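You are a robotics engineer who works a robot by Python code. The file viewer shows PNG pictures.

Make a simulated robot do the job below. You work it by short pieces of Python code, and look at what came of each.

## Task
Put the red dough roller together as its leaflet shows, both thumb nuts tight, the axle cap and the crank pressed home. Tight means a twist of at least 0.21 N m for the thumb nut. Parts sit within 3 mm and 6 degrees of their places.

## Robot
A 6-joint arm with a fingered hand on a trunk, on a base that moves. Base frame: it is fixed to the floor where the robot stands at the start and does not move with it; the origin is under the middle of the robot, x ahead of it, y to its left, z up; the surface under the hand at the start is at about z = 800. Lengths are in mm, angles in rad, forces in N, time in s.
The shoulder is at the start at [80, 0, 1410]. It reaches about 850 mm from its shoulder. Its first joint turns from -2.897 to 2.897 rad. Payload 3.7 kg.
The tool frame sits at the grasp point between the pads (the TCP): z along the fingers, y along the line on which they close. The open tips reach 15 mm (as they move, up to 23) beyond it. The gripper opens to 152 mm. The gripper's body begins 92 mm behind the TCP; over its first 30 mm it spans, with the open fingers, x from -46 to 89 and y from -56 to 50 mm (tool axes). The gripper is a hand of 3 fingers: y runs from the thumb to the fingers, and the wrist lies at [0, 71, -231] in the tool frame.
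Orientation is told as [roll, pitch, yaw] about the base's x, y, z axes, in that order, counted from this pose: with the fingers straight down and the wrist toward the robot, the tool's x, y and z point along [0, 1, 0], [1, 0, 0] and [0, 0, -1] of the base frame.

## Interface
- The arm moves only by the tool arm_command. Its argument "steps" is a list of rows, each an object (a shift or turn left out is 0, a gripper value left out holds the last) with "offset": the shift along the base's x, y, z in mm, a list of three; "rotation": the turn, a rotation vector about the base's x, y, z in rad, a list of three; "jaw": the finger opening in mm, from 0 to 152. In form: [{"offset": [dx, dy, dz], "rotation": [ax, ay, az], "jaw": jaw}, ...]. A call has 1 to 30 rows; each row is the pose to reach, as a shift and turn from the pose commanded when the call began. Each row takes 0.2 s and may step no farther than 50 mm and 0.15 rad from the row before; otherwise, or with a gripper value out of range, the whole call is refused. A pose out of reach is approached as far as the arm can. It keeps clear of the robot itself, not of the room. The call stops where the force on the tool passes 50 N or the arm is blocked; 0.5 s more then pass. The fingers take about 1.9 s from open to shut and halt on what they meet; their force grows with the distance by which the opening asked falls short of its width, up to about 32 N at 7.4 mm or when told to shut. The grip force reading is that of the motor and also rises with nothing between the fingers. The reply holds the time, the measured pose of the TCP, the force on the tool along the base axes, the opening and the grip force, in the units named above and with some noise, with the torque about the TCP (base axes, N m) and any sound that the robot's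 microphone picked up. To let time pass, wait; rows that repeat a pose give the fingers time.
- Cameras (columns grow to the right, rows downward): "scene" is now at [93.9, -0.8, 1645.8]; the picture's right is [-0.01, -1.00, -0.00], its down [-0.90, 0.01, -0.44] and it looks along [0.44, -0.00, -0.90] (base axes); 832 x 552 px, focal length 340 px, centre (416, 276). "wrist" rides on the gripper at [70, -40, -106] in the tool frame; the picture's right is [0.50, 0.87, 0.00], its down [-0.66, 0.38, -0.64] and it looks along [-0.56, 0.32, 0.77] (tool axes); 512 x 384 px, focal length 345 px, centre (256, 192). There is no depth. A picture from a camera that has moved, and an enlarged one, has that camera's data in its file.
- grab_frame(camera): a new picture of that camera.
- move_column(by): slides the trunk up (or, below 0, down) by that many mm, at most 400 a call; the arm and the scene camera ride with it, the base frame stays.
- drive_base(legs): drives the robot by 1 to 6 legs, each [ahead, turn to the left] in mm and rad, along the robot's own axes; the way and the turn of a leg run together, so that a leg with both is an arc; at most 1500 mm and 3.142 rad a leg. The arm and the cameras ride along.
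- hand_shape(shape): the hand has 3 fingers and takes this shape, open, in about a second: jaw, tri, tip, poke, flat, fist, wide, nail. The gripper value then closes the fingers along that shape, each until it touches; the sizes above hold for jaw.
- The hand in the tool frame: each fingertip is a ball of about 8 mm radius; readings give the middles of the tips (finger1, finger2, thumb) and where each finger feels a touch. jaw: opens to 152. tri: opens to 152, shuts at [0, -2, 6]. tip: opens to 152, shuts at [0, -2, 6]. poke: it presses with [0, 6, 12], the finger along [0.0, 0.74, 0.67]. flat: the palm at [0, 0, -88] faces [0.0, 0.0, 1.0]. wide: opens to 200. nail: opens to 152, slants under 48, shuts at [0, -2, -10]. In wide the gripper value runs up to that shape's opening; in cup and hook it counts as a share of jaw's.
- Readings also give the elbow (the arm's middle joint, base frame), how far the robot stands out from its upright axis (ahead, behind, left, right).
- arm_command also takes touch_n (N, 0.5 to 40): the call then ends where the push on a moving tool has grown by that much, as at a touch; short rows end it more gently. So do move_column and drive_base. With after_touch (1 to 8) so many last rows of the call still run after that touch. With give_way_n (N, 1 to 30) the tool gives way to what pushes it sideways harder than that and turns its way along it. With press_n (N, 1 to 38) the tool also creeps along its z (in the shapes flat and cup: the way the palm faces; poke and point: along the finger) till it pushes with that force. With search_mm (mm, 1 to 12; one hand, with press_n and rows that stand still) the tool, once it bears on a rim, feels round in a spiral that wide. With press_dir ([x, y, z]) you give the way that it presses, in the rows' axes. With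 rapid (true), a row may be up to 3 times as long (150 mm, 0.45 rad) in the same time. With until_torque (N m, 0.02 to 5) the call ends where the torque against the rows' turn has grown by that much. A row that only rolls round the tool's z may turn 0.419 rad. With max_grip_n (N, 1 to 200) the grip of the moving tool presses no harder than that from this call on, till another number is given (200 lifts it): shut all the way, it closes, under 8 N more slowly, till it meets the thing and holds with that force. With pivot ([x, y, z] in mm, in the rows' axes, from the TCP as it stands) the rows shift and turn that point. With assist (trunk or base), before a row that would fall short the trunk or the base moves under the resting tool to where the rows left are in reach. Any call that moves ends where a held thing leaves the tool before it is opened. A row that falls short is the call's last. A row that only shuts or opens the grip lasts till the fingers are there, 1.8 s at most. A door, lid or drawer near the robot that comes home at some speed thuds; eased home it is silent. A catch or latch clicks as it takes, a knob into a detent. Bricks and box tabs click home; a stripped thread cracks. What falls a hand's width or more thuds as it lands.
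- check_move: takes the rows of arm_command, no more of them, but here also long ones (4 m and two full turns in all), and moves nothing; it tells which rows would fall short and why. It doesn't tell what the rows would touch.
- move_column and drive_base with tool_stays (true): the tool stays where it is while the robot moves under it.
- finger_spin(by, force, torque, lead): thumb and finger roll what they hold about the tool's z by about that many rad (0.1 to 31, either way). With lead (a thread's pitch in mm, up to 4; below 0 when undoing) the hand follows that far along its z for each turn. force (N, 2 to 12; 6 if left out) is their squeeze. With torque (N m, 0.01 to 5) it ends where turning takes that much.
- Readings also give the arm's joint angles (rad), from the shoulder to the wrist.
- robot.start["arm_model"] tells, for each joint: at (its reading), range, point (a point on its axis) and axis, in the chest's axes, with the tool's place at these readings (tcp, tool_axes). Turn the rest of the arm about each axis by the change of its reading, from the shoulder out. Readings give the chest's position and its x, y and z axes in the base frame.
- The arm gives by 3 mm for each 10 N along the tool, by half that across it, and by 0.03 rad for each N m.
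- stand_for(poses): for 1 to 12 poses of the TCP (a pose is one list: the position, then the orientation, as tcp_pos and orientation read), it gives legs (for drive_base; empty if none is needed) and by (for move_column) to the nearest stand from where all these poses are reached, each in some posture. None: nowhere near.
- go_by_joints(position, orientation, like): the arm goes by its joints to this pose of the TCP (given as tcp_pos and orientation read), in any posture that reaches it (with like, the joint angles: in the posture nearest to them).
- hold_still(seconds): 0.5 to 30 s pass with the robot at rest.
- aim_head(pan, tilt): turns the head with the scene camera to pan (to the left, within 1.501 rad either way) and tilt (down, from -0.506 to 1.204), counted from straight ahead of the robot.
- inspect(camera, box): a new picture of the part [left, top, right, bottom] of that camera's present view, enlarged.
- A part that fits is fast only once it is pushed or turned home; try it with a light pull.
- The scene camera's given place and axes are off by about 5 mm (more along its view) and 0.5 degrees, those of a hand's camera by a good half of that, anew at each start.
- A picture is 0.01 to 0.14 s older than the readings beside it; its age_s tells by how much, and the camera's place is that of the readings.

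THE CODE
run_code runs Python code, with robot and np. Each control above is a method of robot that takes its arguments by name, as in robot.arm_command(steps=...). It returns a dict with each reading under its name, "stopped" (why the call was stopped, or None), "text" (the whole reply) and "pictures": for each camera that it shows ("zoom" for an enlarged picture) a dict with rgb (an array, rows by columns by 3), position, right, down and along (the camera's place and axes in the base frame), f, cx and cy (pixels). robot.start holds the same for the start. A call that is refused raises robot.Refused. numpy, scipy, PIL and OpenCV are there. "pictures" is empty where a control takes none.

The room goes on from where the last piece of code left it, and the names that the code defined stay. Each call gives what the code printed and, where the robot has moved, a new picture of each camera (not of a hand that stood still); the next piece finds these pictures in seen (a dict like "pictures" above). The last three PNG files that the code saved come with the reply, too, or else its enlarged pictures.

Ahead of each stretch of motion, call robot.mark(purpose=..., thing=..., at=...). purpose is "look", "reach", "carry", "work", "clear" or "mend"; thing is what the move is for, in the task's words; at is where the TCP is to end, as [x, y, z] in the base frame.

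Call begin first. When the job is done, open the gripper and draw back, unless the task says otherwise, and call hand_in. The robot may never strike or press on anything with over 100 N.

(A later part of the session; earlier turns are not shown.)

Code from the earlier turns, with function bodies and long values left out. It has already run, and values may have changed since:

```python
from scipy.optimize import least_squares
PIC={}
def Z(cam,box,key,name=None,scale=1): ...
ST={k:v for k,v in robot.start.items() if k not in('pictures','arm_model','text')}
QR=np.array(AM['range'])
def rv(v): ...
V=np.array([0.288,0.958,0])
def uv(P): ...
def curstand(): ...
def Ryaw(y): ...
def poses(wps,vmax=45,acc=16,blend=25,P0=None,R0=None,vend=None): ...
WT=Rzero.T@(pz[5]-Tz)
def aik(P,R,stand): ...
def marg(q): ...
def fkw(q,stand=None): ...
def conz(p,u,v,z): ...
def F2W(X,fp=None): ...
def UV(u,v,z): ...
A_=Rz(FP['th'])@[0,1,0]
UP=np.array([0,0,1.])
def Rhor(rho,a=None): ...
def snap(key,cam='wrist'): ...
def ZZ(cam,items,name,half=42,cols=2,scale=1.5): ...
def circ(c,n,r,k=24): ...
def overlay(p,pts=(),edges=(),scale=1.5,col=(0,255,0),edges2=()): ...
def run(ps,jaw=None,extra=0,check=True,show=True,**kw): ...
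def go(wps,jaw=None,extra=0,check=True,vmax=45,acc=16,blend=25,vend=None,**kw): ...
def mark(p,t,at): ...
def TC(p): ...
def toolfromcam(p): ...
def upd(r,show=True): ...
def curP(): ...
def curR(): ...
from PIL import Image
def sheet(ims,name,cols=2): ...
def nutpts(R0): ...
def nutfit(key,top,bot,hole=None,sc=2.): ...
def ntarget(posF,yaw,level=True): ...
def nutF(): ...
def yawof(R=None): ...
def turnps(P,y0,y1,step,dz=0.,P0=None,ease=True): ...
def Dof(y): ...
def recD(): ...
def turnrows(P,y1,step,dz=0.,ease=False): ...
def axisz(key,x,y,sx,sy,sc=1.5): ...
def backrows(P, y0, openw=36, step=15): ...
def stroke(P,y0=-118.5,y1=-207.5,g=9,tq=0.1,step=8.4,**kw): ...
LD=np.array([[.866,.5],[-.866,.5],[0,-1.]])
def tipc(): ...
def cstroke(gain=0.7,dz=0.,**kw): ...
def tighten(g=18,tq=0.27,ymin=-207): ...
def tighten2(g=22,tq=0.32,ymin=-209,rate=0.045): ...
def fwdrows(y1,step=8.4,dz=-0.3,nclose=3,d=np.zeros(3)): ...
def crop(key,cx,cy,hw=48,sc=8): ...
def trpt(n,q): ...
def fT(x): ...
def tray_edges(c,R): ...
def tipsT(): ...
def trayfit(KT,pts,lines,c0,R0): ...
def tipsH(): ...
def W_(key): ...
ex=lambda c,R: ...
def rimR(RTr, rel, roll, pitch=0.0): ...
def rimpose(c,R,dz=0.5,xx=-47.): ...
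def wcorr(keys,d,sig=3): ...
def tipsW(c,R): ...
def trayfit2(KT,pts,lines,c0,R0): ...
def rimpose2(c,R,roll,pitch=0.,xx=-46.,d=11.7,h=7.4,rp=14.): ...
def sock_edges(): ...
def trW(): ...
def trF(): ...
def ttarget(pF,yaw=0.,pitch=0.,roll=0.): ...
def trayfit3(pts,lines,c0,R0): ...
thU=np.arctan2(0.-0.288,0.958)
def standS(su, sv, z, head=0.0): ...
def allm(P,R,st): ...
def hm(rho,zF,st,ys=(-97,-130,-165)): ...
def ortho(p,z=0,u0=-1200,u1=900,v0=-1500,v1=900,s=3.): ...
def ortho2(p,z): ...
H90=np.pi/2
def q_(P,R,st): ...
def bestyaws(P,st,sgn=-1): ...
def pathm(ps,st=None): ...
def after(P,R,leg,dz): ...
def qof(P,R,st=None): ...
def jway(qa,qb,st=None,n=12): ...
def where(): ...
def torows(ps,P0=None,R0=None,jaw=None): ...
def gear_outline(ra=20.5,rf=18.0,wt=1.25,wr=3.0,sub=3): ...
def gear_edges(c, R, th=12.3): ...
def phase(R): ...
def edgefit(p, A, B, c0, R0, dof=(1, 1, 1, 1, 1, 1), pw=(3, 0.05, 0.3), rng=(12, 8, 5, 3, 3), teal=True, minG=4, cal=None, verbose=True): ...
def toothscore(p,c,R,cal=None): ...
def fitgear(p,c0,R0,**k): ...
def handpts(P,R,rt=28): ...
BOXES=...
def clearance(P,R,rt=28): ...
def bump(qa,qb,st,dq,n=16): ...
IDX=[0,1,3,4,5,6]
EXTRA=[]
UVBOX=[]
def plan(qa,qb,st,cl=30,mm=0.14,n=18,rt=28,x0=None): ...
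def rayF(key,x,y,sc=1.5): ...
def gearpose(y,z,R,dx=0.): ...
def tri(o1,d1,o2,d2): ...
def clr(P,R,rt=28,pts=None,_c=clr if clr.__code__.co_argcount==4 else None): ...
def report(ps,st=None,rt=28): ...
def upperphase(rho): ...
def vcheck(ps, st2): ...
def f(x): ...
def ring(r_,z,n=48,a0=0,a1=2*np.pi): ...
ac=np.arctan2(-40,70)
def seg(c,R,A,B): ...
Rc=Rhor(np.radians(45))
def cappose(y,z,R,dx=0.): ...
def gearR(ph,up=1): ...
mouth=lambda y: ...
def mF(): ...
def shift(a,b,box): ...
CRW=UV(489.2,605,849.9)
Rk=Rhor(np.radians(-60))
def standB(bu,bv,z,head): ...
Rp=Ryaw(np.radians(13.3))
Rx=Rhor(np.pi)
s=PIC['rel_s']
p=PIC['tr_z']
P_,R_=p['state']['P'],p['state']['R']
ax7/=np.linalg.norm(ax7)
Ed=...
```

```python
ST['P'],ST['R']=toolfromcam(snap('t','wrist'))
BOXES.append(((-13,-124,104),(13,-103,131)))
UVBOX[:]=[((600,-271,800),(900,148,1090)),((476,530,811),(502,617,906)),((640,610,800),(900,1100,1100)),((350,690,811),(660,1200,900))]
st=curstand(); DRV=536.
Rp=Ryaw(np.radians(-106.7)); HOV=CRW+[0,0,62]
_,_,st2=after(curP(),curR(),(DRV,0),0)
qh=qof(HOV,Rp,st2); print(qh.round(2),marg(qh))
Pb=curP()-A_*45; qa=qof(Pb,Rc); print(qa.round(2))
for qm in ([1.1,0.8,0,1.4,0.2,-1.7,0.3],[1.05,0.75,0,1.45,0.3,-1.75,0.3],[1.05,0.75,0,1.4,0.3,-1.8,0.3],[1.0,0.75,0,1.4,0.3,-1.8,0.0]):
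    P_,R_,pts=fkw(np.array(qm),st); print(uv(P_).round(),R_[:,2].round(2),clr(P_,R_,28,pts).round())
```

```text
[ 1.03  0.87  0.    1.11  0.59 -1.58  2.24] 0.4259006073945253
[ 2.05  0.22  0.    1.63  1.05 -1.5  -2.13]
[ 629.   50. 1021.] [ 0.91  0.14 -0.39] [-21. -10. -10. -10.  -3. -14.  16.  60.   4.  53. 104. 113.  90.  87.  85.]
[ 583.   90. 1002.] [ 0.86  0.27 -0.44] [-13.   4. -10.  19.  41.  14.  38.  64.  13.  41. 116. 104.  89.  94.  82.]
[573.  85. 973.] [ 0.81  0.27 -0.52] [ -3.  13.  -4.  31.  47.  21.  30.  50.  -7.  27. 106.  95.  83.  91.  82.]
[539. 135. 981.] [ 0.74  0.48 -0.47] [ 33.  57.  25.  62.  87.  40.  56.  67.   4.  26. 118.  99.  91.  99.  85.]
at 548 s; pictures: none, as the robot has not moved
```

```python
def midpose(qa,qh,st,drv,frac=0.45,cl=38,rt=28,q0=None):
    tgt=qa+(qh-qa)*frac; W_=np.array([1,1,1,1,1,1.5])
    def f(x):
        q=np.zeros(7); q[IDX]=x; P_,R_,pts=fkw(q,st)
        pen=np.concatenate([np.maximum(0,cl-clr(P_+V*d,R_,rt,pts+V*d)) for d in np.linspace(0,drv,9)])
        lim=np.maximum(0,0.17-np.minimum(x-QR[IDX,0],QR[IDX,1]-x))
        return np.r_[(x-tgt[IDX])*W_,pen*0.3,lim*30]
    s=least_squares(f,(tgt if q0 is None else np.array(q0))[IDX]); q=np.zeros(7); q[IDX]=s.x; P_,R_,pts=fkw(q,st)
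    print(q.round(2),uv(P_).round(),R_[:,2].round(2),'clr',min(clr(P_+V*d,R_,rt,pts+V*d).min() for d in np.linspace(0,drv,19)).round(),'cost',round(s.cost,2)); return q
for fr in (0.35,0.5):
    qm=midpose(qa,qh,st,DRV,fr,q0=[1.2,0.6,0,1.7,0.3,-1.8,-1.0])
qm=midpose(qa,qh,st,DRV,0.4,q0=[1.2,0.6,0,1.7,0.3,-1.8,-1.0])
Pm,Rm,_=fkw(qm,st)
wp=[(Pb,Rc)]+plan(qa,qm,st,cl=33,rt=27)+[(Pm,Rm)]; ps=poses(wp,vmax=43,acc=10,vend=15,blend=12); cs=report(ps,rt=27); print(vcheck(ps,st))
P2,R2,st2=after(Pm,Rm,(DRV,0),0)
wp2=plan(qm,qh,st2,cl=33,rt=27)+[(HOV,Rp)]; ps2=poses(wp2,P0=P2,R0=R2,vmax=43,acc=15,vend=12); cs=report(ps2,st2,rt=27)
```

```text
[ 1.63  0.54  0.    1.82  0.99 -1.53 -0.62] [ 565. -100. 1153.] [0.72 0.61 0.32] clr 38.0 cost 0.08
[ 1.46  0.74  0.    1.68  0.9  -1.52  0.04] [ 631.  -42. 1192.] [0.9  0.4  0.19] clr 38.0 cost 0.07
[ 1.57  0.56  0.    1.82  0.96 -1.54 -0.4 ] [ 576.  -80. 1158.] [0.79 0.55 0.29] clr 38.0 cost 0.09
13 marg [0.58, 0.54, 0.48, 0.41, 0.37, 0.36, 0.38, 0.39, 0.39, 0.39, 0.42, 0.45, 0.47]
[[449, -197, 923], [446, -215, 923], [445, -238, 935], [453, -251, 968], [465, -249, 997], [481, -228, 1021], [496, -199, 1042], [511, -171, 1066], [526, -150, 1093], [543, -131, 1117], [560, -108, 1139], [571, -90, 1151], [576, -80, 1158]]
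clr [(-27, 0), (-8, 0), (13, 0), (33, 0), (52, 0), (43, 0), (40, 3), (39, 7), (32, 7), (38, 0), (32, 3), (35, 3), (37, 8)]
every row is in reach
23 marg [0.46, 0.44, 0.41, 0.39, 0.36, 0.34, 0.31, 0.29, 0.27, 0.25, 0.23, 0.22, 0.21, 0.2, 0.2, 0.21, 0.23, 0.26, 0.29, 0.34, 0.38, 0.41, 0.43]
[[580, 460, 1154], [579, 467, 1147], [578, 476, 1137], [576, 483, 1125], [574, 491, 1113], [571, 498, 1101], [568, 505, 1088], [565, 513, 1075], [561, 521, 1063], [558, 529, 1052], [553, 537, 1043], [549, 546, 1034], [544, 554, 1025], [538, 561, 1018], [533, 569, 1009], [527, 576, 1000], [521, 583, 990], [515, 589, 977], [509, 594, 962], [503, 599, 944], [496, 602, 928], [492, 604, 917], [490, 605, 912]]
clr [(132, 14), (131, 0), (120, 0), (111, 0), (104, 0), (99, 0), (94, 0), (90, 0), (86, 0), (83, 0), (81, 0), (80, 0), (80, 0), (80, 1), (79, 0), (68, 0), (55, 0), (40, 0), (23, 0), (4, 0), (-11, 0), (-21, 0), (-21, 0)]
at 548 s; pictures: scene, wrist
```

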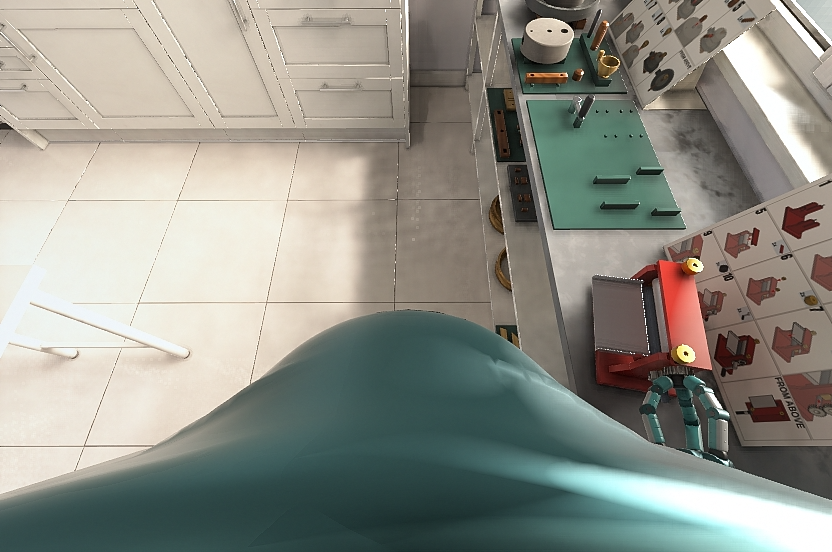

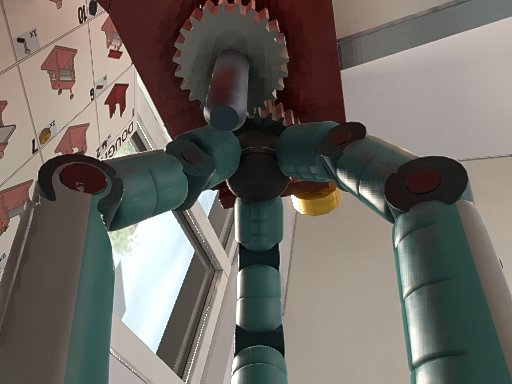

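```python
UVBOX[1]=((477,529,811),(501,555,906)); UVBOX.append(((476,530,811),(502,617,851)))
mark('clear','axle cap',Pb)
r=upd(robot.arm_command(steps=[{'jaw':38}])); print(ST['fingertips'],r.get('touch'))
Z('wrist',[170,20,340,220],'crel','b.png')
assert r.get('touch') is None
ps=poses([(curP()-A_*45,Rc)]+wp[1:],vmax=43,acc=10,vend=15,blend=12)
mark('reach','crank',CRW+[0,0,-6])
r=run(ps); where()
Z('scene',[640,350,715,410],'c8s','c.png')
```

```text
t 548.9 stop: None | P [ 376.4 -306.4  924. ] ori [-1.568 -0.786  2.664] F [0.6, -0.1, 0.2] T [-0.02, 0.0, 0.03] w 39.4 gf 0.0
    {'mean force': [-0.82, -1.46, -0.01], "joints allow a turn about the tool's z of": [1.047, -0.698]}
[[24.2, 13.5, 6.0], [-24.0, 14.1, 6.4], [-0.1, -27.5, 5.4]] None
t 552.0 stop: None | P [ 527.  -242.2 1158.3] ori [ 2.471 -1.192 -1.829] F [-0.4, -0.1, -0.1] T [-0.02, 0.0, 0.0] w 39.4 gf 0.2
    {"joints allow a turn about the tool's z of": [4.014, -3.491]}
base uv [  20.8 -356.6] head 1.564 chest head 1.567 shoulder [  23.7 -277.5 1260.5] TCP [ 574.6  -80.3 1158.3] out [307.0, 268.0, 304.0, 591.0]
at 552 s; pictures: scene, wrist, b.png, c.png
```

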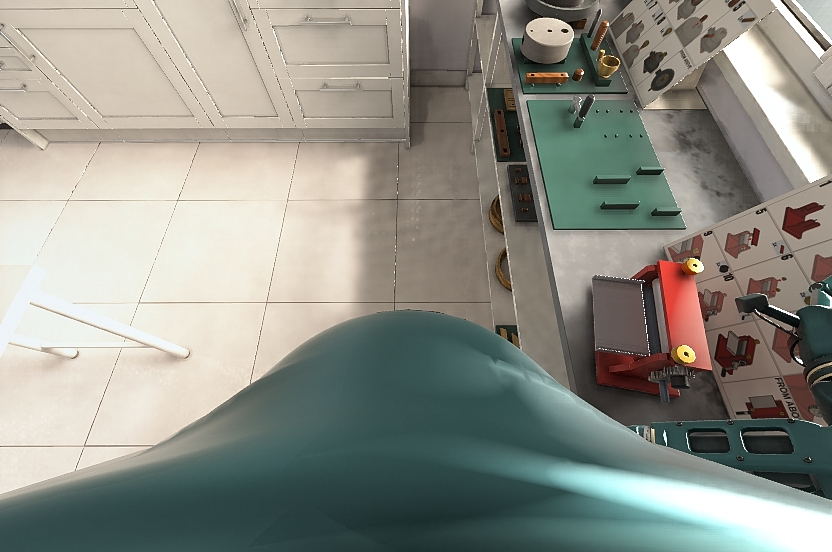

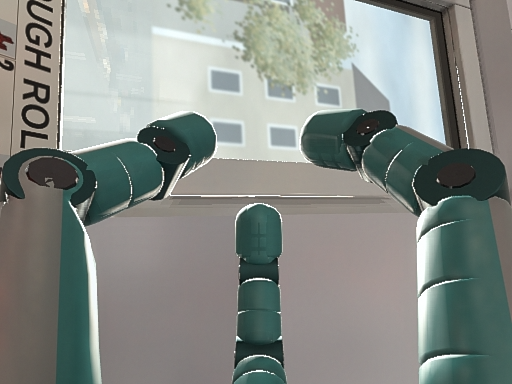

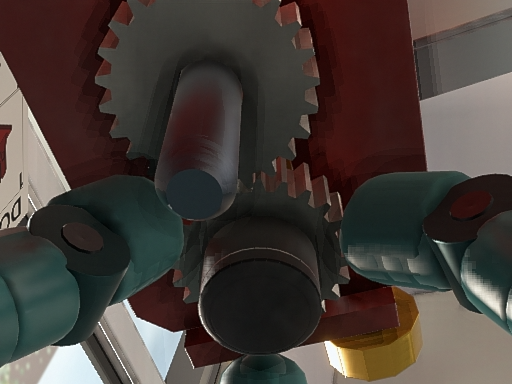

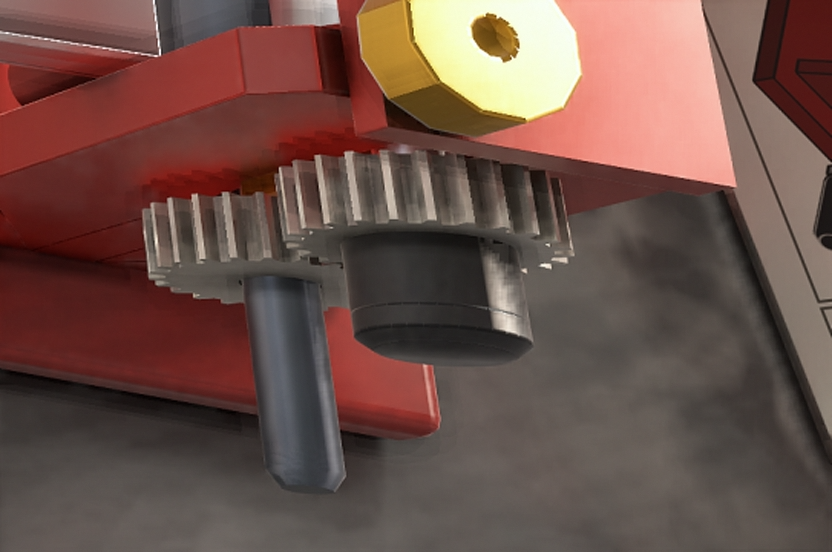

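```python
r=upd(robot.drive_base(legs=[[DRV,0]])); where()
assert r['stopped'] is None
Z('scene',[560,270,680,360],'crs','c.png')
st=curstand(); qa=qof(curP(),curR()); qh=qof(HOV,Rp)
wp2=plan(qa,qh,st,cl=33,rt=27)+[(HOV,Rp)]; ps2=poses(wp2,vmax=43,acc=15,vend=12); cs=report(ps2,rt=27)
assert min(cs)>18
r=run(ps2); where()
```

```text
t 554.9 stop: None | P [ 684.1  274.8 1157.9] ori [ 2.478 -1.195 -1.832] F [-0.1, -0.7, -0.1] T [0.0, -0.03, -0.06] w 39.4 gf 0.1
base uv [ 23.5 181.1] head 1.568 chest head 1.568 shoulder [  25.6  263.  1259.7] TCP [ 576.2  460.2 1157.9] out [310.0, 268.0, 304.0, 591.0]
23 marg [0.46, 0.44, 0.42, 0.4, 0.38, 0.35, 0.33, 0.3, 0.28, 0.26, 0.25, 0.25, 0.25, 0.25, 0.26, 0.28, 0.3, 0.32, 0.35, 0.37, 0.4, 0.41, 0.42]
[[576, 464, 1154], [576, 472, 1147], [575, 483, 1136], [573, 492, 1124], [570, 500, 1111], [568, 508, 1098], [564, 515, 1084], [561, 523, 1071], [558, 531, 1059], [554, 540, 1048], [550, 550, 1037], [545, 560, 1028], [540, 570, 1018], [534, 580, 1009], [528, 590, 1000], [522, 599, 990], [516, 605, 979], [510, 610, 967], [505, 611, 953], [500, 611, 938], [495, 608, 925], [491, 606, 916], [490, 605, 912]]
clr [(132, 14), (127, 0), (115, 0), (105, 0), (97, 0), (92, 0), (88, 0), (84, 0), (81, 0), (78, 0), (76, 0), (75, 0), (76, 1), (76, 1), (72, 2), (63, 2), (55, 2), (49, 2), (42, 2), (35, 2), (30, 2), (28, 2), (26, 0)]
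t 559.9 stop: None | P [641.5 436.5 911.6] ori [-0.004 -0.001 -1.869] F [-0.1, 0.0, -0.5] T [0.0, 0.02, 0.01] w 39.4 gf 0.0
    {"joints allow a turn about the tool's z of": [0.698, -0.698]}
base uv [ 23.5 180.8] head 1.568 chest head 1.568 shoulder [  26.   260.3 1261.1] TCP [488.8 602.9 911.6] out [494.0, 268.0, 304.0, 560.0]
at 560 s; pictures: scene, wrist, c.png
```

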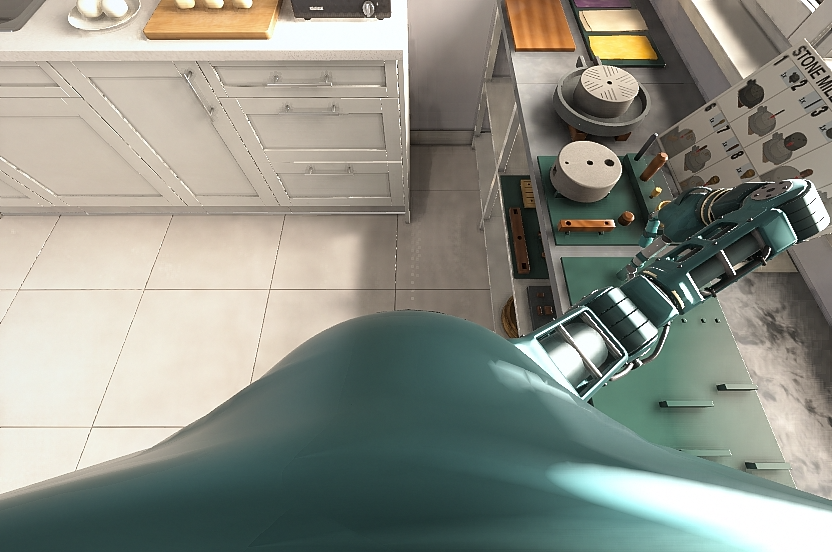

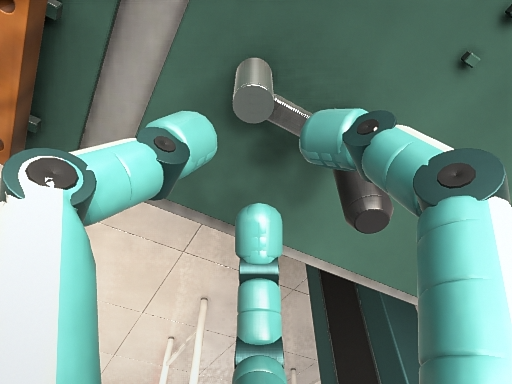

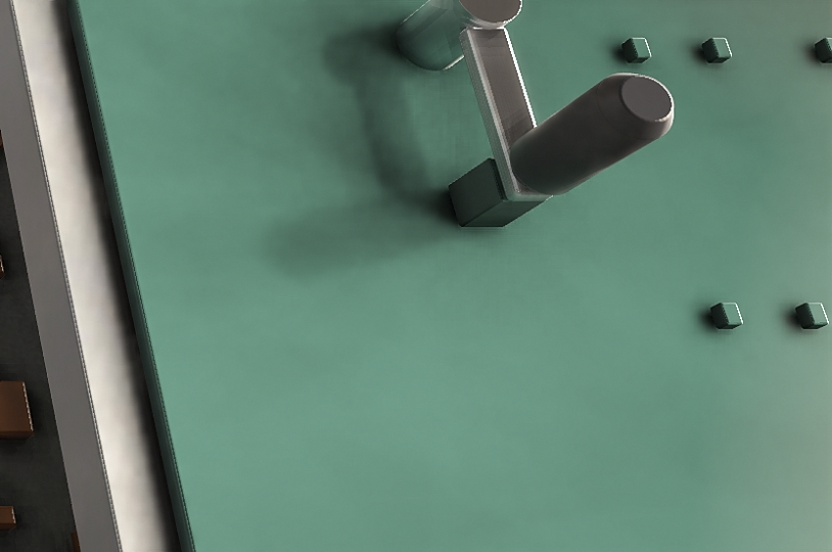

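```python
w=snap('k0','wrist')
ZZ('wrist',{'ka':(272,92),'kb':(362,200)},'a.png',half=56)
p=Z('scene',[640,160,832,288],'wr_s'); P_,R_=curP(),curR()
Ed=[]
for z_ in (-92,-120,-141): Ed+=circ(P_+R_@np.array([0,0,z_]),R_[:,2],50)
Ed2=[]
for t in (0,30,60): Ed2+=circ(P_+R_@(np.array([0,0,-146])+ax7*t),R_@ax7,35)
sheet([Image.fromarray(p['rgb']),overlay(p,pts=[P_+R_@WT],edges=Ed,edges2=Ed2,scale=1)],'b.png')
```

```text
at 560 s; pictures: a.png, b.png
```

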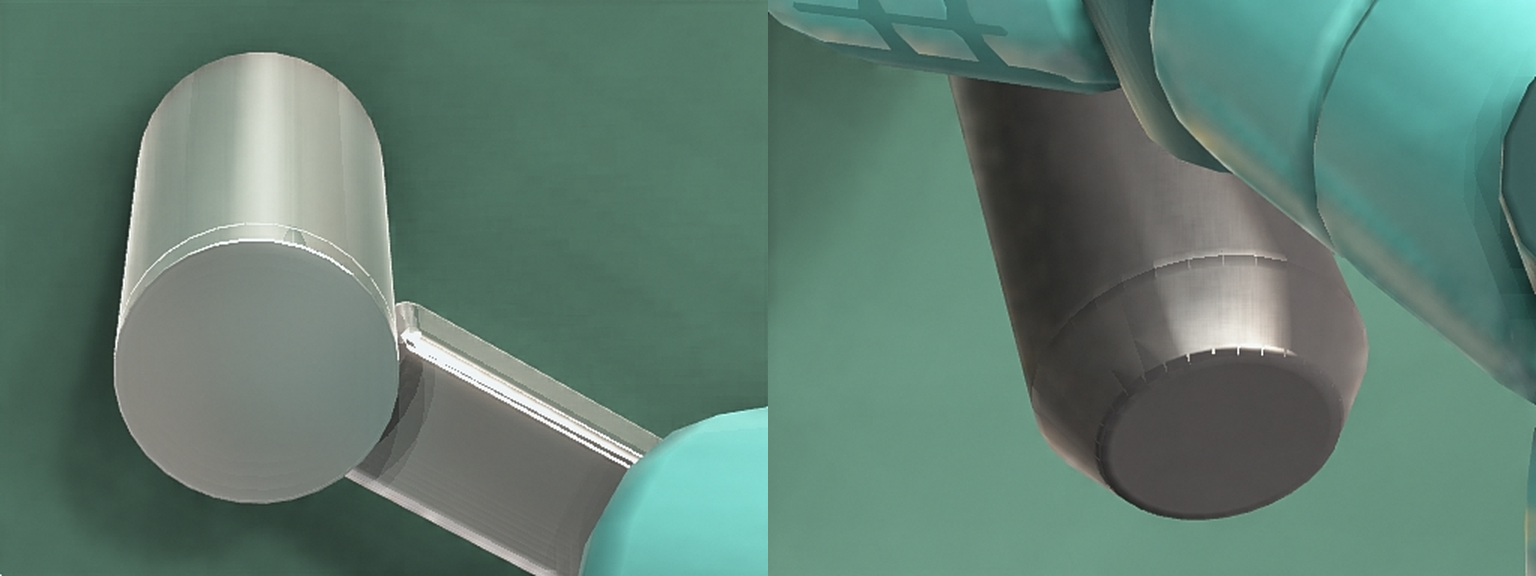

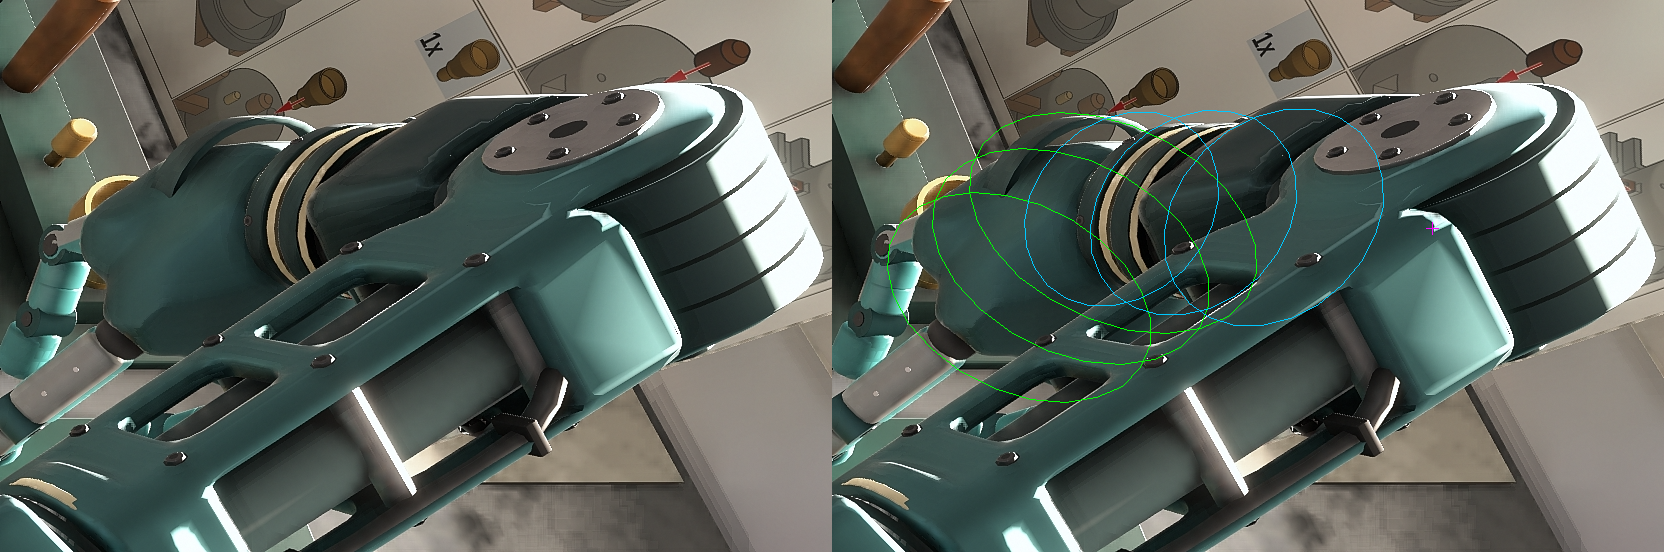

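```python
p=PIC['ka']; S_=lambda x,y:(x/1.5,y/1.5)
top=[(115,368),(399,365),(258,240),(257,503),(160,272),(352,465)]; seam=[(255,224),(170,250),(340,252)]; bot=[(262,52),(175,90),(345,86)]
def f(x):
    res=[]
    for pts,z in ((top,x[3]),(seam,x[4]),(bot,0)):
        for u,v in pts: res.append(np.linalg.norm(conz(p,*S_(u,v),811+z)[:2]-x[:2])-x[2])
    return res
s=least_squares(f,[*CRW[:2],11,39.5,36]); print(s.x.round(2),np.std(s.fun)); HUB=np.r_[s.x[:2],811+s.x[3]]; HR,HH,HSEAM=s.x[2:]
pk=PIC['kb']
for z in (903,905,907):
    Q=np.array([conz(pk,*S_(u-768,v),z) for u,v in [(1097,450),(1345,420),(1235,348),(1200,519),(1140,382),(1300,490)]])
    ss=least_squares(lambda x:np.linalg.norm(Q[:,:2]-x[:2],axis=1)-x[2],[*Q.mean(0)[:2],8]); d=ss.x[:2]-HUB[:2]; print(z,ss.x.round(1),np.linalg.norm(d).round(1),np.degrees(np.arctan2(d[1],d[0])).round(1))
for z in (HUB[2]-3,HUB[2]-4.5,HUB[2]-6):
    a,b,c_,d_=[conz(p,*S_(u,v),z)-HUB for u,v in ((405,337),(640,463),(347,475),(535,573))]
    t=(b-a)/np.linalg.norm(b-a); n=np.cross(UP,t); print(round(z-HUB[2],1),'dir',np.degrees(np.arctan2(t[1],t[0])).round(1),np.degrees(np.arctan2(*(d_-c_)[[1,0]])).round(1),'edges',(a@n).round(1),(c_@n).round(1))
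for dz in (8,9,10,11,12):
    e=conz(p,*S_(530,367),HUB[2]-dz)-HUB; print(dz,(e@n).round(1),end='; ')
print(uv(HUB),curR().T@(HUB-curP()))
```

```text
[641.22 438.98  10.89  38.85  36.13] 0.10683698581455586
903 [621.2 376.6   8.4] 65.5 -107.8
905 [622.9 378.    8.3] 63.7 -106.7
907 [624.7 379.3   8.1] 61.9 -105.5
-3.0 dir -106.5 -107.0 edges 7.1 -5.3
-4.5 dir -106.5 -107.0 edges 6.6 -6.0
-6.0 dir -106.5 -107.0 edges 6.0 -6.7
8 7.9; 9 7.5; 10 7.2; 11 6.8; 12 6.4; [487.862 605.215 849.851] [-0.741 -2.378 61.73 ]
at 560 s; pictures: none, as the robot has not moved
```

```python
Pg=HUB+[0,0,-5.3]
mark('reach','crank',Pg)
ps=poses([(Pg+[0,0,32],Rp),(Pg,Rp)],vmax=24,acc=12,vend=4,blend=10)
r=run(ps,jaw=(0,34)); print(ST['fingertips'],r.get('touch'))
_parts=[ring(HR,0,48),ring(HR,HH-HSEAM,16,ac-1.0,ac+1.0),ring(HR,HH,24,ac-1.3,ac+1.3)]
KA=np.concatenate([a for a,b in _parts]); KB=np.concatenate([b for a,b in _parts])
p=TC(Z('wrist',[190,100,334,208],'kd')); c,Rq,m=edgefit(p,KA,KB,curR().T@(HUB-curP()),np.eye(3),dof=(1,1,1,0,0,0),rng=(10,6,4,3),minG=1.5,teal=False); print(c.round(2))
overlay(p,edges=seg(c,Rq,KA,KB),scale=1.5).save('b.png')
```

```text
t 561.6 stop: None | P [641.9 438.6 846.1] ori [-0.003 -0.001 -1.861] F [-0.3, -0.1, 0.0] T [0.03, -0.04, 0.02] w 33.3 gf 0.0
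    {"joints allow a turn about the tool's z of": [0.698, -0.524]}
[[21.3, 12.3, 6.1], [-22.0, 12.6, 5.3], [-0.1, -24.7, 6.1]] None
edgefit n 88 med 0.19
[ 0.3  -0.12 -5.13]
at 562 s; pictures: scene, wrist, b.png
```

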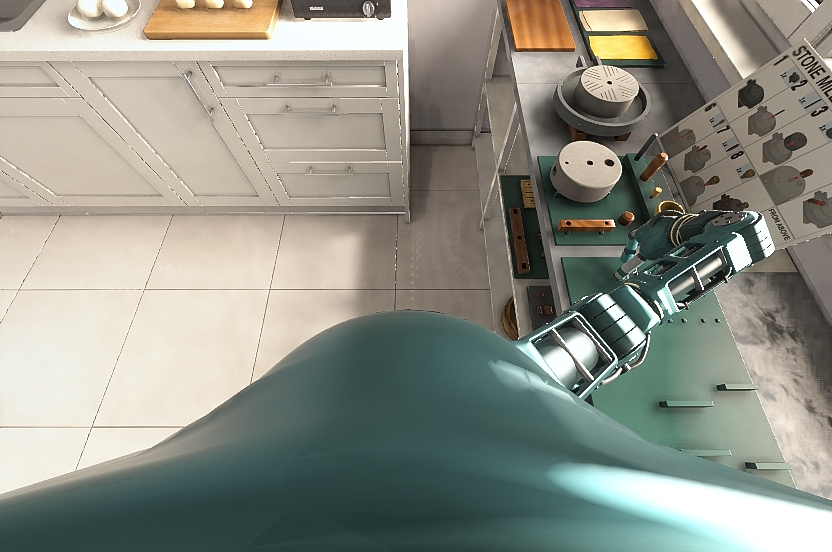

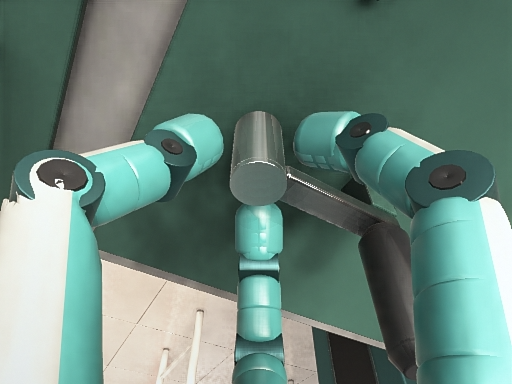

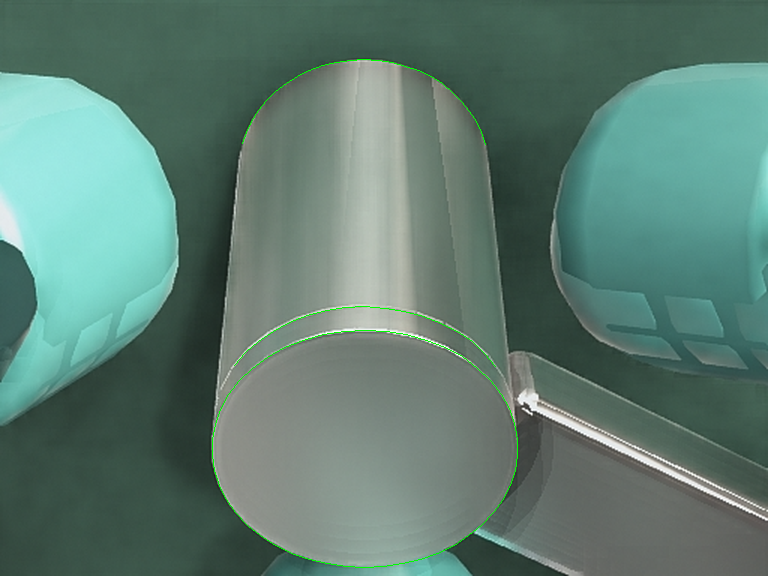

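```python
r=upd(robot.arm_command(steps=[{'jaw':0}]*3,max_grip_n=30)); print(ST['fingertips'],r.get('touch'))
def fitcrank(key,c0,R0=np.eye(3)):
    p=TC(Z('wrist',[190,100,334,208],key)); c,Rq,m=edgefit(p,KA,KB,c0,R0,dof=(1,1,1,1,1,0),rng=(14,10,6,4,3),minG=1.5,teal=False,pw=(3,0.1,0.3))
    print('top',c.round(2),'axis',Rq[:,2].round(3),'mouth',(c+Rq[:,2]*HH).round(2)); overlay(p,edges=seg(c,Rq,KA,KB),scale=1.5).save('b.png'); return c,Rq
kc,kR=fitcrank('kg',c)
```

```text
t 563.2 stop: None | P [641.7 439.4 845.8] ori [-0.001  0.001 -1.861] F [-0.4, 0.5, -0.5] T [0.0, 0.0, 0.01] w 17.3 gf 29.9
    {'mean force': [-0.19, -0.06, -0.11], 'touch': [[7.4, 3.9, 5.2], [-10.7, 4.6, 5.1], [-1.2, -11.2, 4.7]], "joints allow a turn about the tool's z of": [0.698, -0.524]}
[[12.0, 6.3, 5.3], [-14.6, 7.6, 5.5], [-0.6, -14.8, 5.1]] [[7.4, 3.9, 5.2], [-10.7, 4.6, 5.1], [-1.2, -11.2, 4.7]]
edgefit n 78 med 0.23
top [-0.92 -0.27 -6.78] axis [ 0.016 -0.008  1.   ] mouth [-0.3  -0.57 32.07]
at 563 s; pictures: scene, wrist, b.png
```

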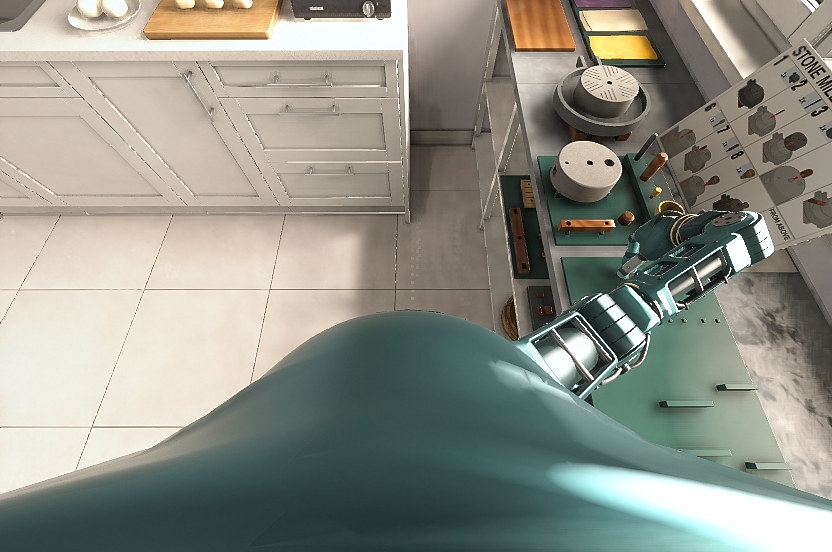

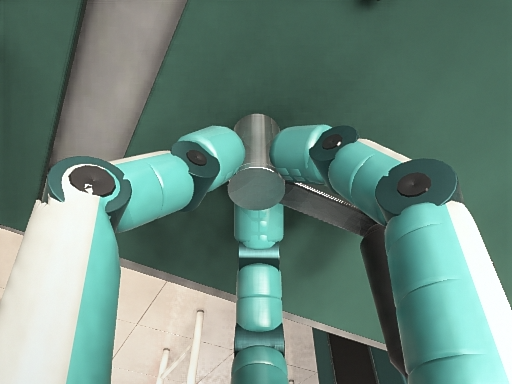

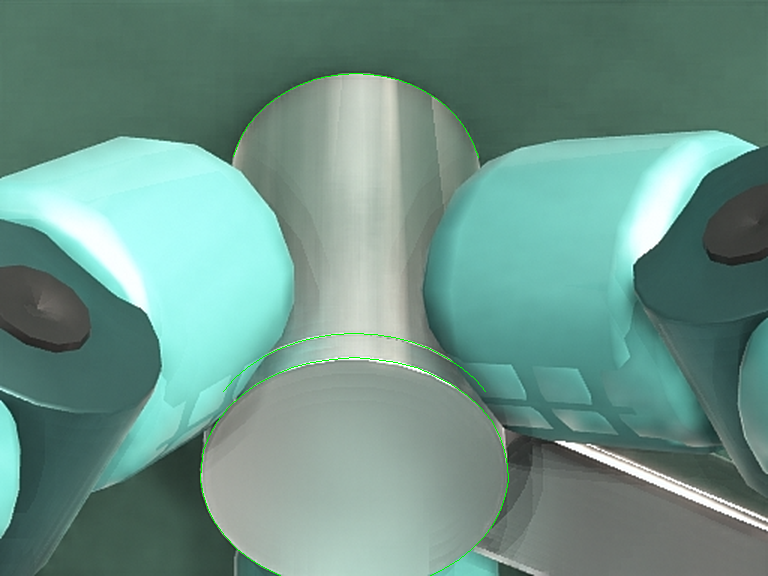

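```python
EXTRA[:]=[((0,0,25),13),((0,32,2),11),((0,63.7,-5),14),((0,63.7,-30),13),((0,63.7,-52),13)]
def handpts(P,R,rt=28):
    X=[(0,0,13)]+[np.r_[d*rt,6] for d in LD]+[np.r_[d*(rt+14),-48] for d in LD]+[(70,-40,-106),(0,0,-110),(0,18,-167),(0,71,-231)]
    rad=[13]+[10]*3+[14]*3+[28,55,40,55]
    return P+np.array(X,float)@R.T,np.array(rad)
UVB_all=list(UVBOX); UVBOX[:]=[UVB_all[0],UVB_all[2],UVB_all[3],((478,530,811),(500,556,842)),((483,245,811),(680,375,835))]
st=curstand(); DRV=-740.
_,_,st2=after(curP(),curR(),(DRV,0),0)
Rx=Rhor(np.pi); PREK=F2W([0,-139.7-45,78])-Rx@np.array([0,0,32.])
qb=qof(PREK,Rx,st2); qi=qof(F2W([0,-135.6+14,77]),Rx,st2); print(qb.round(2),marg(qb),qi.round(2),marg(qi))
for y in (-216,-180,-150,-135.6):
    P_=F2W([0,y,79.4]); print(y,clr(P_,Rx,16,fkw(qof(P_,Rx,st2),st2)[2]).round())
P1=curP()+[0,0,55]; qa=qof(P1,curR()); print(qa.round(2))
qm=midpose(qa,qb,st,DRV,0.5,cl=40,rt=16,q0=[1.3,0.7,0,1.6,1.4,-1.5,1.7])
```

```text
[ 1.64  0.31  0.    0.88  2.26 -1.73  1.21] 0.27395172564125514 [ 1.4   0.41  0.    0.7   2.34 -1.62  1.  ] 0.39043611471435713
-216 [ 51.  59.  59.  62.  48.  48.  93.  95.  28.  63.  93.  39.  34.  -0.   1.   1.  98. 115. 151. 188.]
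-180 [ 15.  26.  26.  26.  48.  48.  78.  89.  22.  37.  57.   3.  34.  -0.   1.   1.  70.  94. 136. 177.]
-150 [-15.  -1.  -1.   1.  48.  48.  49.  89.  22.  23.  28. -19.  16.  -0.   1.   1.  47.  76. 124. 168.]
-135.6 [-19.  -2.  -2.  -1.  36.  36.  36.  86.  22.  20.  14. -19.  15.  -0.   1.   1.  36.  69. 118. 164.]
[ 1.03  0.86  0.    1.09  0.59 -1.55  2.22]
[ 1.29  0.91  0.    1.15  1.51 -1.59  1.69] [ 518.  626. 1067.] [ 0.24  0.72 -0.65] clr 40.0 cost 0.07
at 563 s; pictures: none, as the robot has not moved
```

```python
PREK=F2W([0,-139.7-42,89])-Rx@np.array([0,0,32.]); qb=qof(PREK,Rx,st2); print(qb.round(2),marg(qb))
Pm,Rm,_=fkw(qm,st); R1=curR()
wp=[(P1,R1)]+plan(qa,qm,st,cl=35,rt=16)+[(Pm,Rm)]; ps=poses(wp,vmax=36,acc=7,vend=12,blend=15); cs=report(ps,rt=16); print(vcheck(ps,st))
P2,R2,st2=after(Pm,Rm,(DRV,0),0)
wp2=plan(qm,qb,st2,cl=35,rt=16)+[(PREK,Rx)]; ps2=poses(wp2,P0=P2,R0=R2,vmax=36,acc=12,vend=5); cs=report(ps2,st2,rt=16)
print(vcheck(ps2+[(F2W([0,-135.6+14,77]),Rx)],st2))
```

```text
[ 1.64  0.28  0.    0.96  2.27 -1.69  1.25] 0.3180316182561511
14 marg [0.58, 0.54, 0.49, 0.44, 0.43, 0.42, 0.41, 0.41, 0.41, 0.41, 0.41, 0.41, 0.41, 0.41]
[[488, 606, 852], [488, 606, 866], [488, 606, 885], [491, 607, 909], [496, 610, 926], [500, 613, 943], [503, 615, 960], [507, 618, 978], [510, 619, 995], [512, 621, 1013], [515, 623, 1031], [516, 624, 1048], [517, 625, 1061], [518, 626, 1067]]
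clr [(1, 13), (14, 13), (33, 12), (52, 7), (51, 7), (50, 7), (49, 7), (49, 7), (51, 7), (57, 7), (67, 7), (79, 7), (82, 4), (82, 4)]
every row is in reach
13 marg [0.41, 0.41, 0.41, 0.4, 0.4, 0.39, 0.37, 0.36, 0.35, 0.34, 0.33, 0.32, 0.32]
[[514, -124, 1063], [511, -142, 1057], [506, -169, 1048], [500, -196, 1038], [493, -220, 1024], [483, -240, 1003], [472, -254, 978], [461, -263, 955], [451, -269, 936], [444, -273, 920], [438, -276, 909], [434, -277, 902], [432, -278, 898]]
clr [(42, 8), (39, 8), (39, 8), (37, 11), (33, 11), (38, 11), (38, 11), (34, 11), (38, 11), (32, 13), (20, 13), (13, 13), (9, 13)]
every row is in reach
at 563 s; pictures: scene, wrist
```

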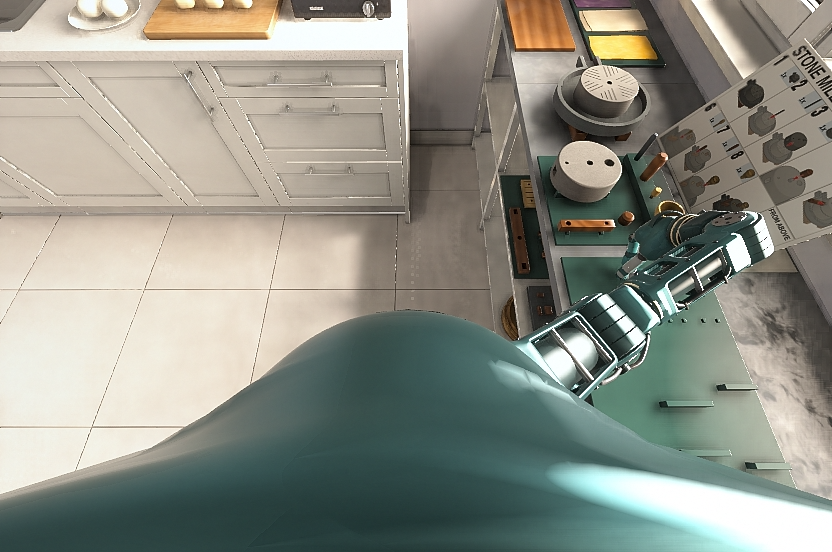

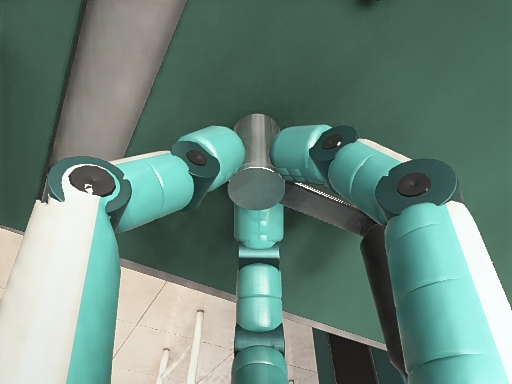

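```python
mark('carry','crank',F2W([0,-135.6,79.4]))
r=go([(curP()+[0,0,35],R1)],vmax=16,acc=6,vend=10); print(ST['fingertips'])
kc,kR=fitcrank('kl',kc,kR)
```

```text
t 564.5 stop: None | P [643.  440.2 881. ] ori [-0.001  0.003 -1.859] F [0.2, 0.2, -1.1] T [0.03, -0.02, 0.01] w 18.0 gf 30.2
    {'touch': [[8.3, 4.8, 5.0], [-10.7, 5.0, 5.4], [-1.3, -11.2, 4.8]], "joints allow a turn about the tool's z of": [0.698, -0.698]}
[[12.0, 6.3, 5.3], [-15.3, 8.5, 5.7], [-0.6, -14.8, 5.1]]
edgefit n 78 med 0.28
top [-0.9  -0.12 -6.84] axis [ 0.016 -0.026  1.   ] mouth [-0.27 -1.11 31.99]
at 564 s; pictures: scene, wrist, b.png
```

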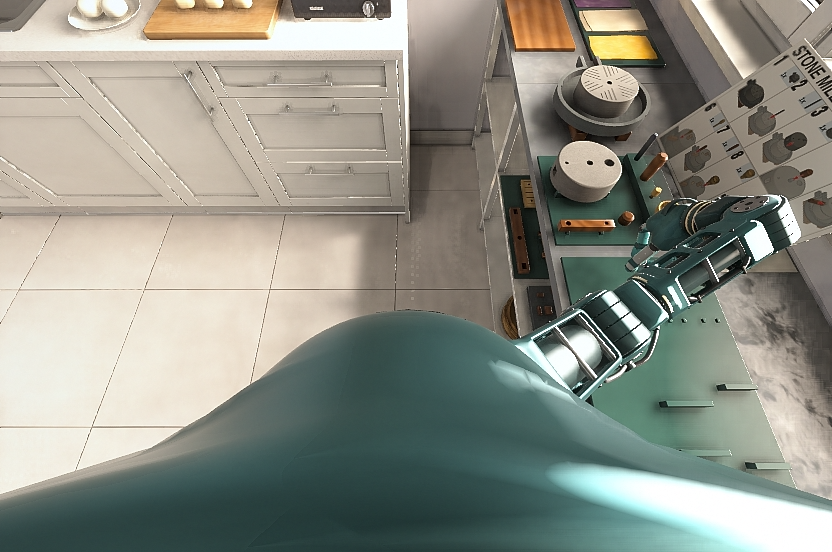

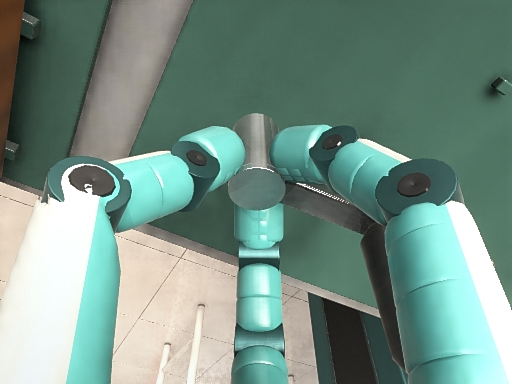

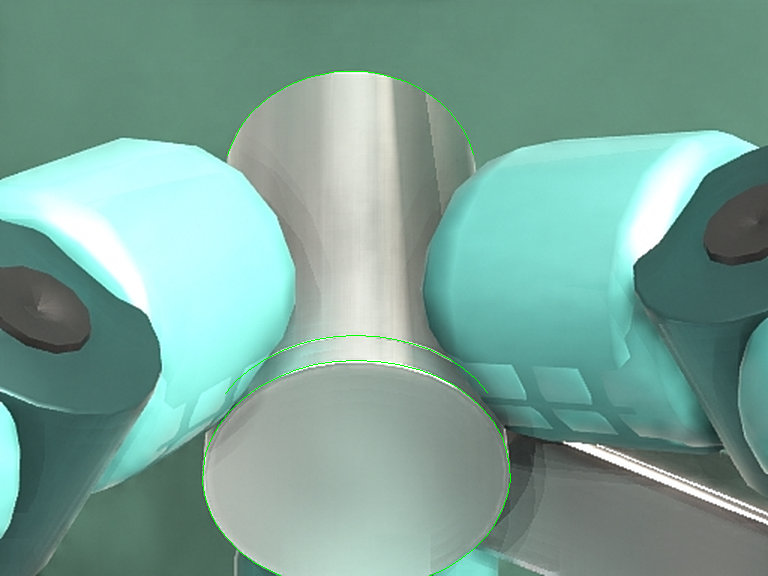

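```python
ps=poses(wp,vmax=36,acc=10,vend=12,blend=15); r=run(ps)
assert r['stopped'] is None and ST['gripper_width']>15
kc,kR=fitcrank('km',kc,kR)
assert kR[2,2]>0.995
r=upd(robot.drive_base(legs=[[DRV,0]])); where()
kc,kR=fitcrank('km2',kc,kR)
```

```text
t 568.1 stop: None | P [ 674.8  448.  1065.7] ori [ 0.496  0.736 -1.223] F [-0.3, -0.8, -1.6] T [0.07, 0.02, 0.0] w 17.5 gf 29.5
    {'touch': [[8.1, 3.7, 4.8], [-10.9, 4.8, 4.7], [-0.6, -11.5, 4.4]], "joints allow a turn about the tool's z of": [1.047, -0.698]}
edgefit n 79 med 0.24
top [-1.02 -0.11 -6.64] axis [ 0.019 -0.024  1.   ] mouth [-0.29 -1.03 32.19]
t 572.8 stop: None | P [ 458.8 -265.1 1067.1] ori [ 0.499  0.736 -1.223] F [0.1, 0.6, -1.5] T [0.05, 0.04, -0.04] w 17.6 gf 30.0
    {'touch': [[8.2, 3.8, 4.9], [-10.9, 4.2, 5.7], [-0.7, -10.9, 5.4]]}
base uv [  27.2 -564.4] head 1.562 chest head 1.565 shoulder [  23.4 -483.4 1260.6] TCP [ 515.9 -121.8 1067.1] out [470.0, 268.0, 304.0, 573.0]
edgefit n 79 med 0.23
top [-0.73 -0.09 -6.66] axis [ 0.006 -0.026  1.   ] mouth [-0.5  -1.09 32.17]
at 573 s; pictures: scene, wrist, b.png
```

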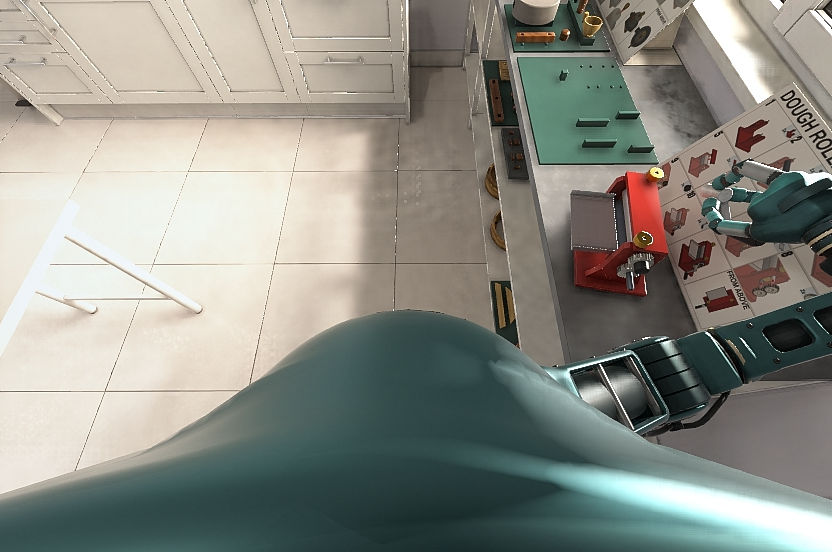

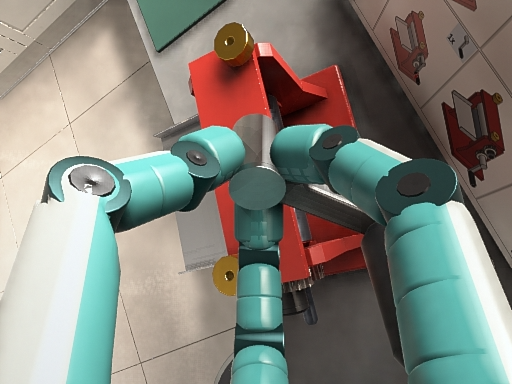

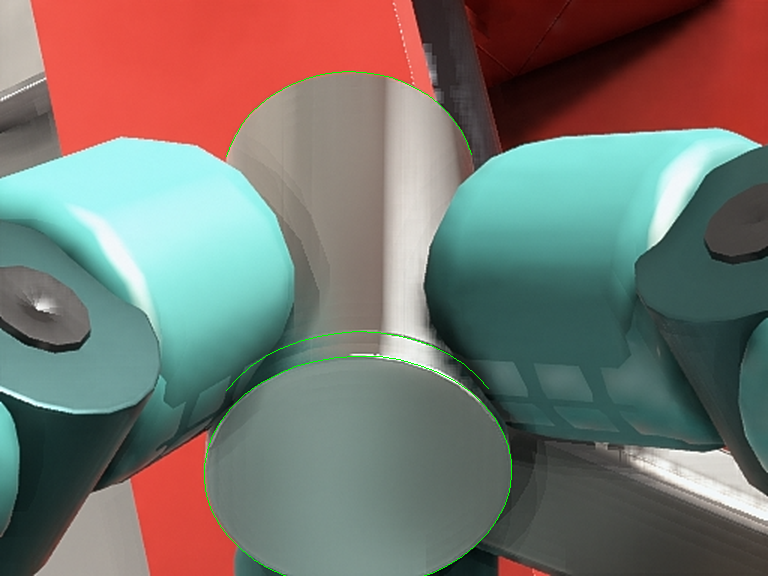

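```python
s=snap('ks','scene'); print('table end',[uv(conz(s,x,y,809)).round() for x,y in ((760,381),(825,381))])
Z('scene',[700,340,832,428],'te','c.png')
def Rfor(kR,rho=180):
    R=Rhor(np.radians(rho)); a=R@kR[:,2]; w=np.cross(a,A_); return rv(w)@R
Rx=Rfor(kR); km=kc+kR[:,2]*HH
def hubpose(y,z,R,dx=0.): return F2W([dx,y,z])-R@km
PREK=hubpose(-139.7-42,88,Rx); st=curstand(); qa=qof(curP(),curR()); qb=qof(PREK,Rx)
wp2=plan(qa,qb,st,cl=35,rt=16)+[(PREK,Rx)]; ps2=poses(wp2,vmax=34,acc=12,vend=5); cs=report(ps2,rt=16)
print(vcheck(ps2+[(hubpose(-103.6+14,77,Rx),Rx)],st))
for P_,R_ in ps2[-6:]: print(clr(P_,R_,16,fkw(qof(P_,R_))[2])[[8,9,10,13,15,16]].round())
```

```text
table end [array([ 697., -368.,  809.]), array([ 823., -369.,  809.])]
13 marg [0.41, 0.41, 0.41, 0.41, 0.41, 0.4, 0.39, 0.37, 0.36, 0.35, 0.35, 0.34, 0.34]
[[515, -131, 1064], [512, -149, 1057], [508, -175, 1048], [502, -200, 1037], [495, -223, 1021], [485, -241, 1001], [473, -255, 977], [462, -264, 954], [452, -269, 935], [445, -273, 919], [439, -276, 908], [435, -278, 901], [433, -279, 897]]
clr [(42, 4), (39, 8), (39, 8), (36, 11), (33, 11), (39, 11), (37, 11), (34, 11), (39, 11), (31, 13), (19, 13), (12, 13), (8, 13)]
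every row is in reach
[105. 126. 124.  61.  75. 133.]
[ 81. 105. 110.  47.  53. 120.]
[ 63.  90. 102.  31.  36. 112.]
[ 50.  79.  97.  20.  23. 106.]
[ 42.  73.  95.  12.  15. 103.]
[ 38.  70.  94.   8.  10. 102.]
at 573 s; pictures: scene, wrist, c.png
```

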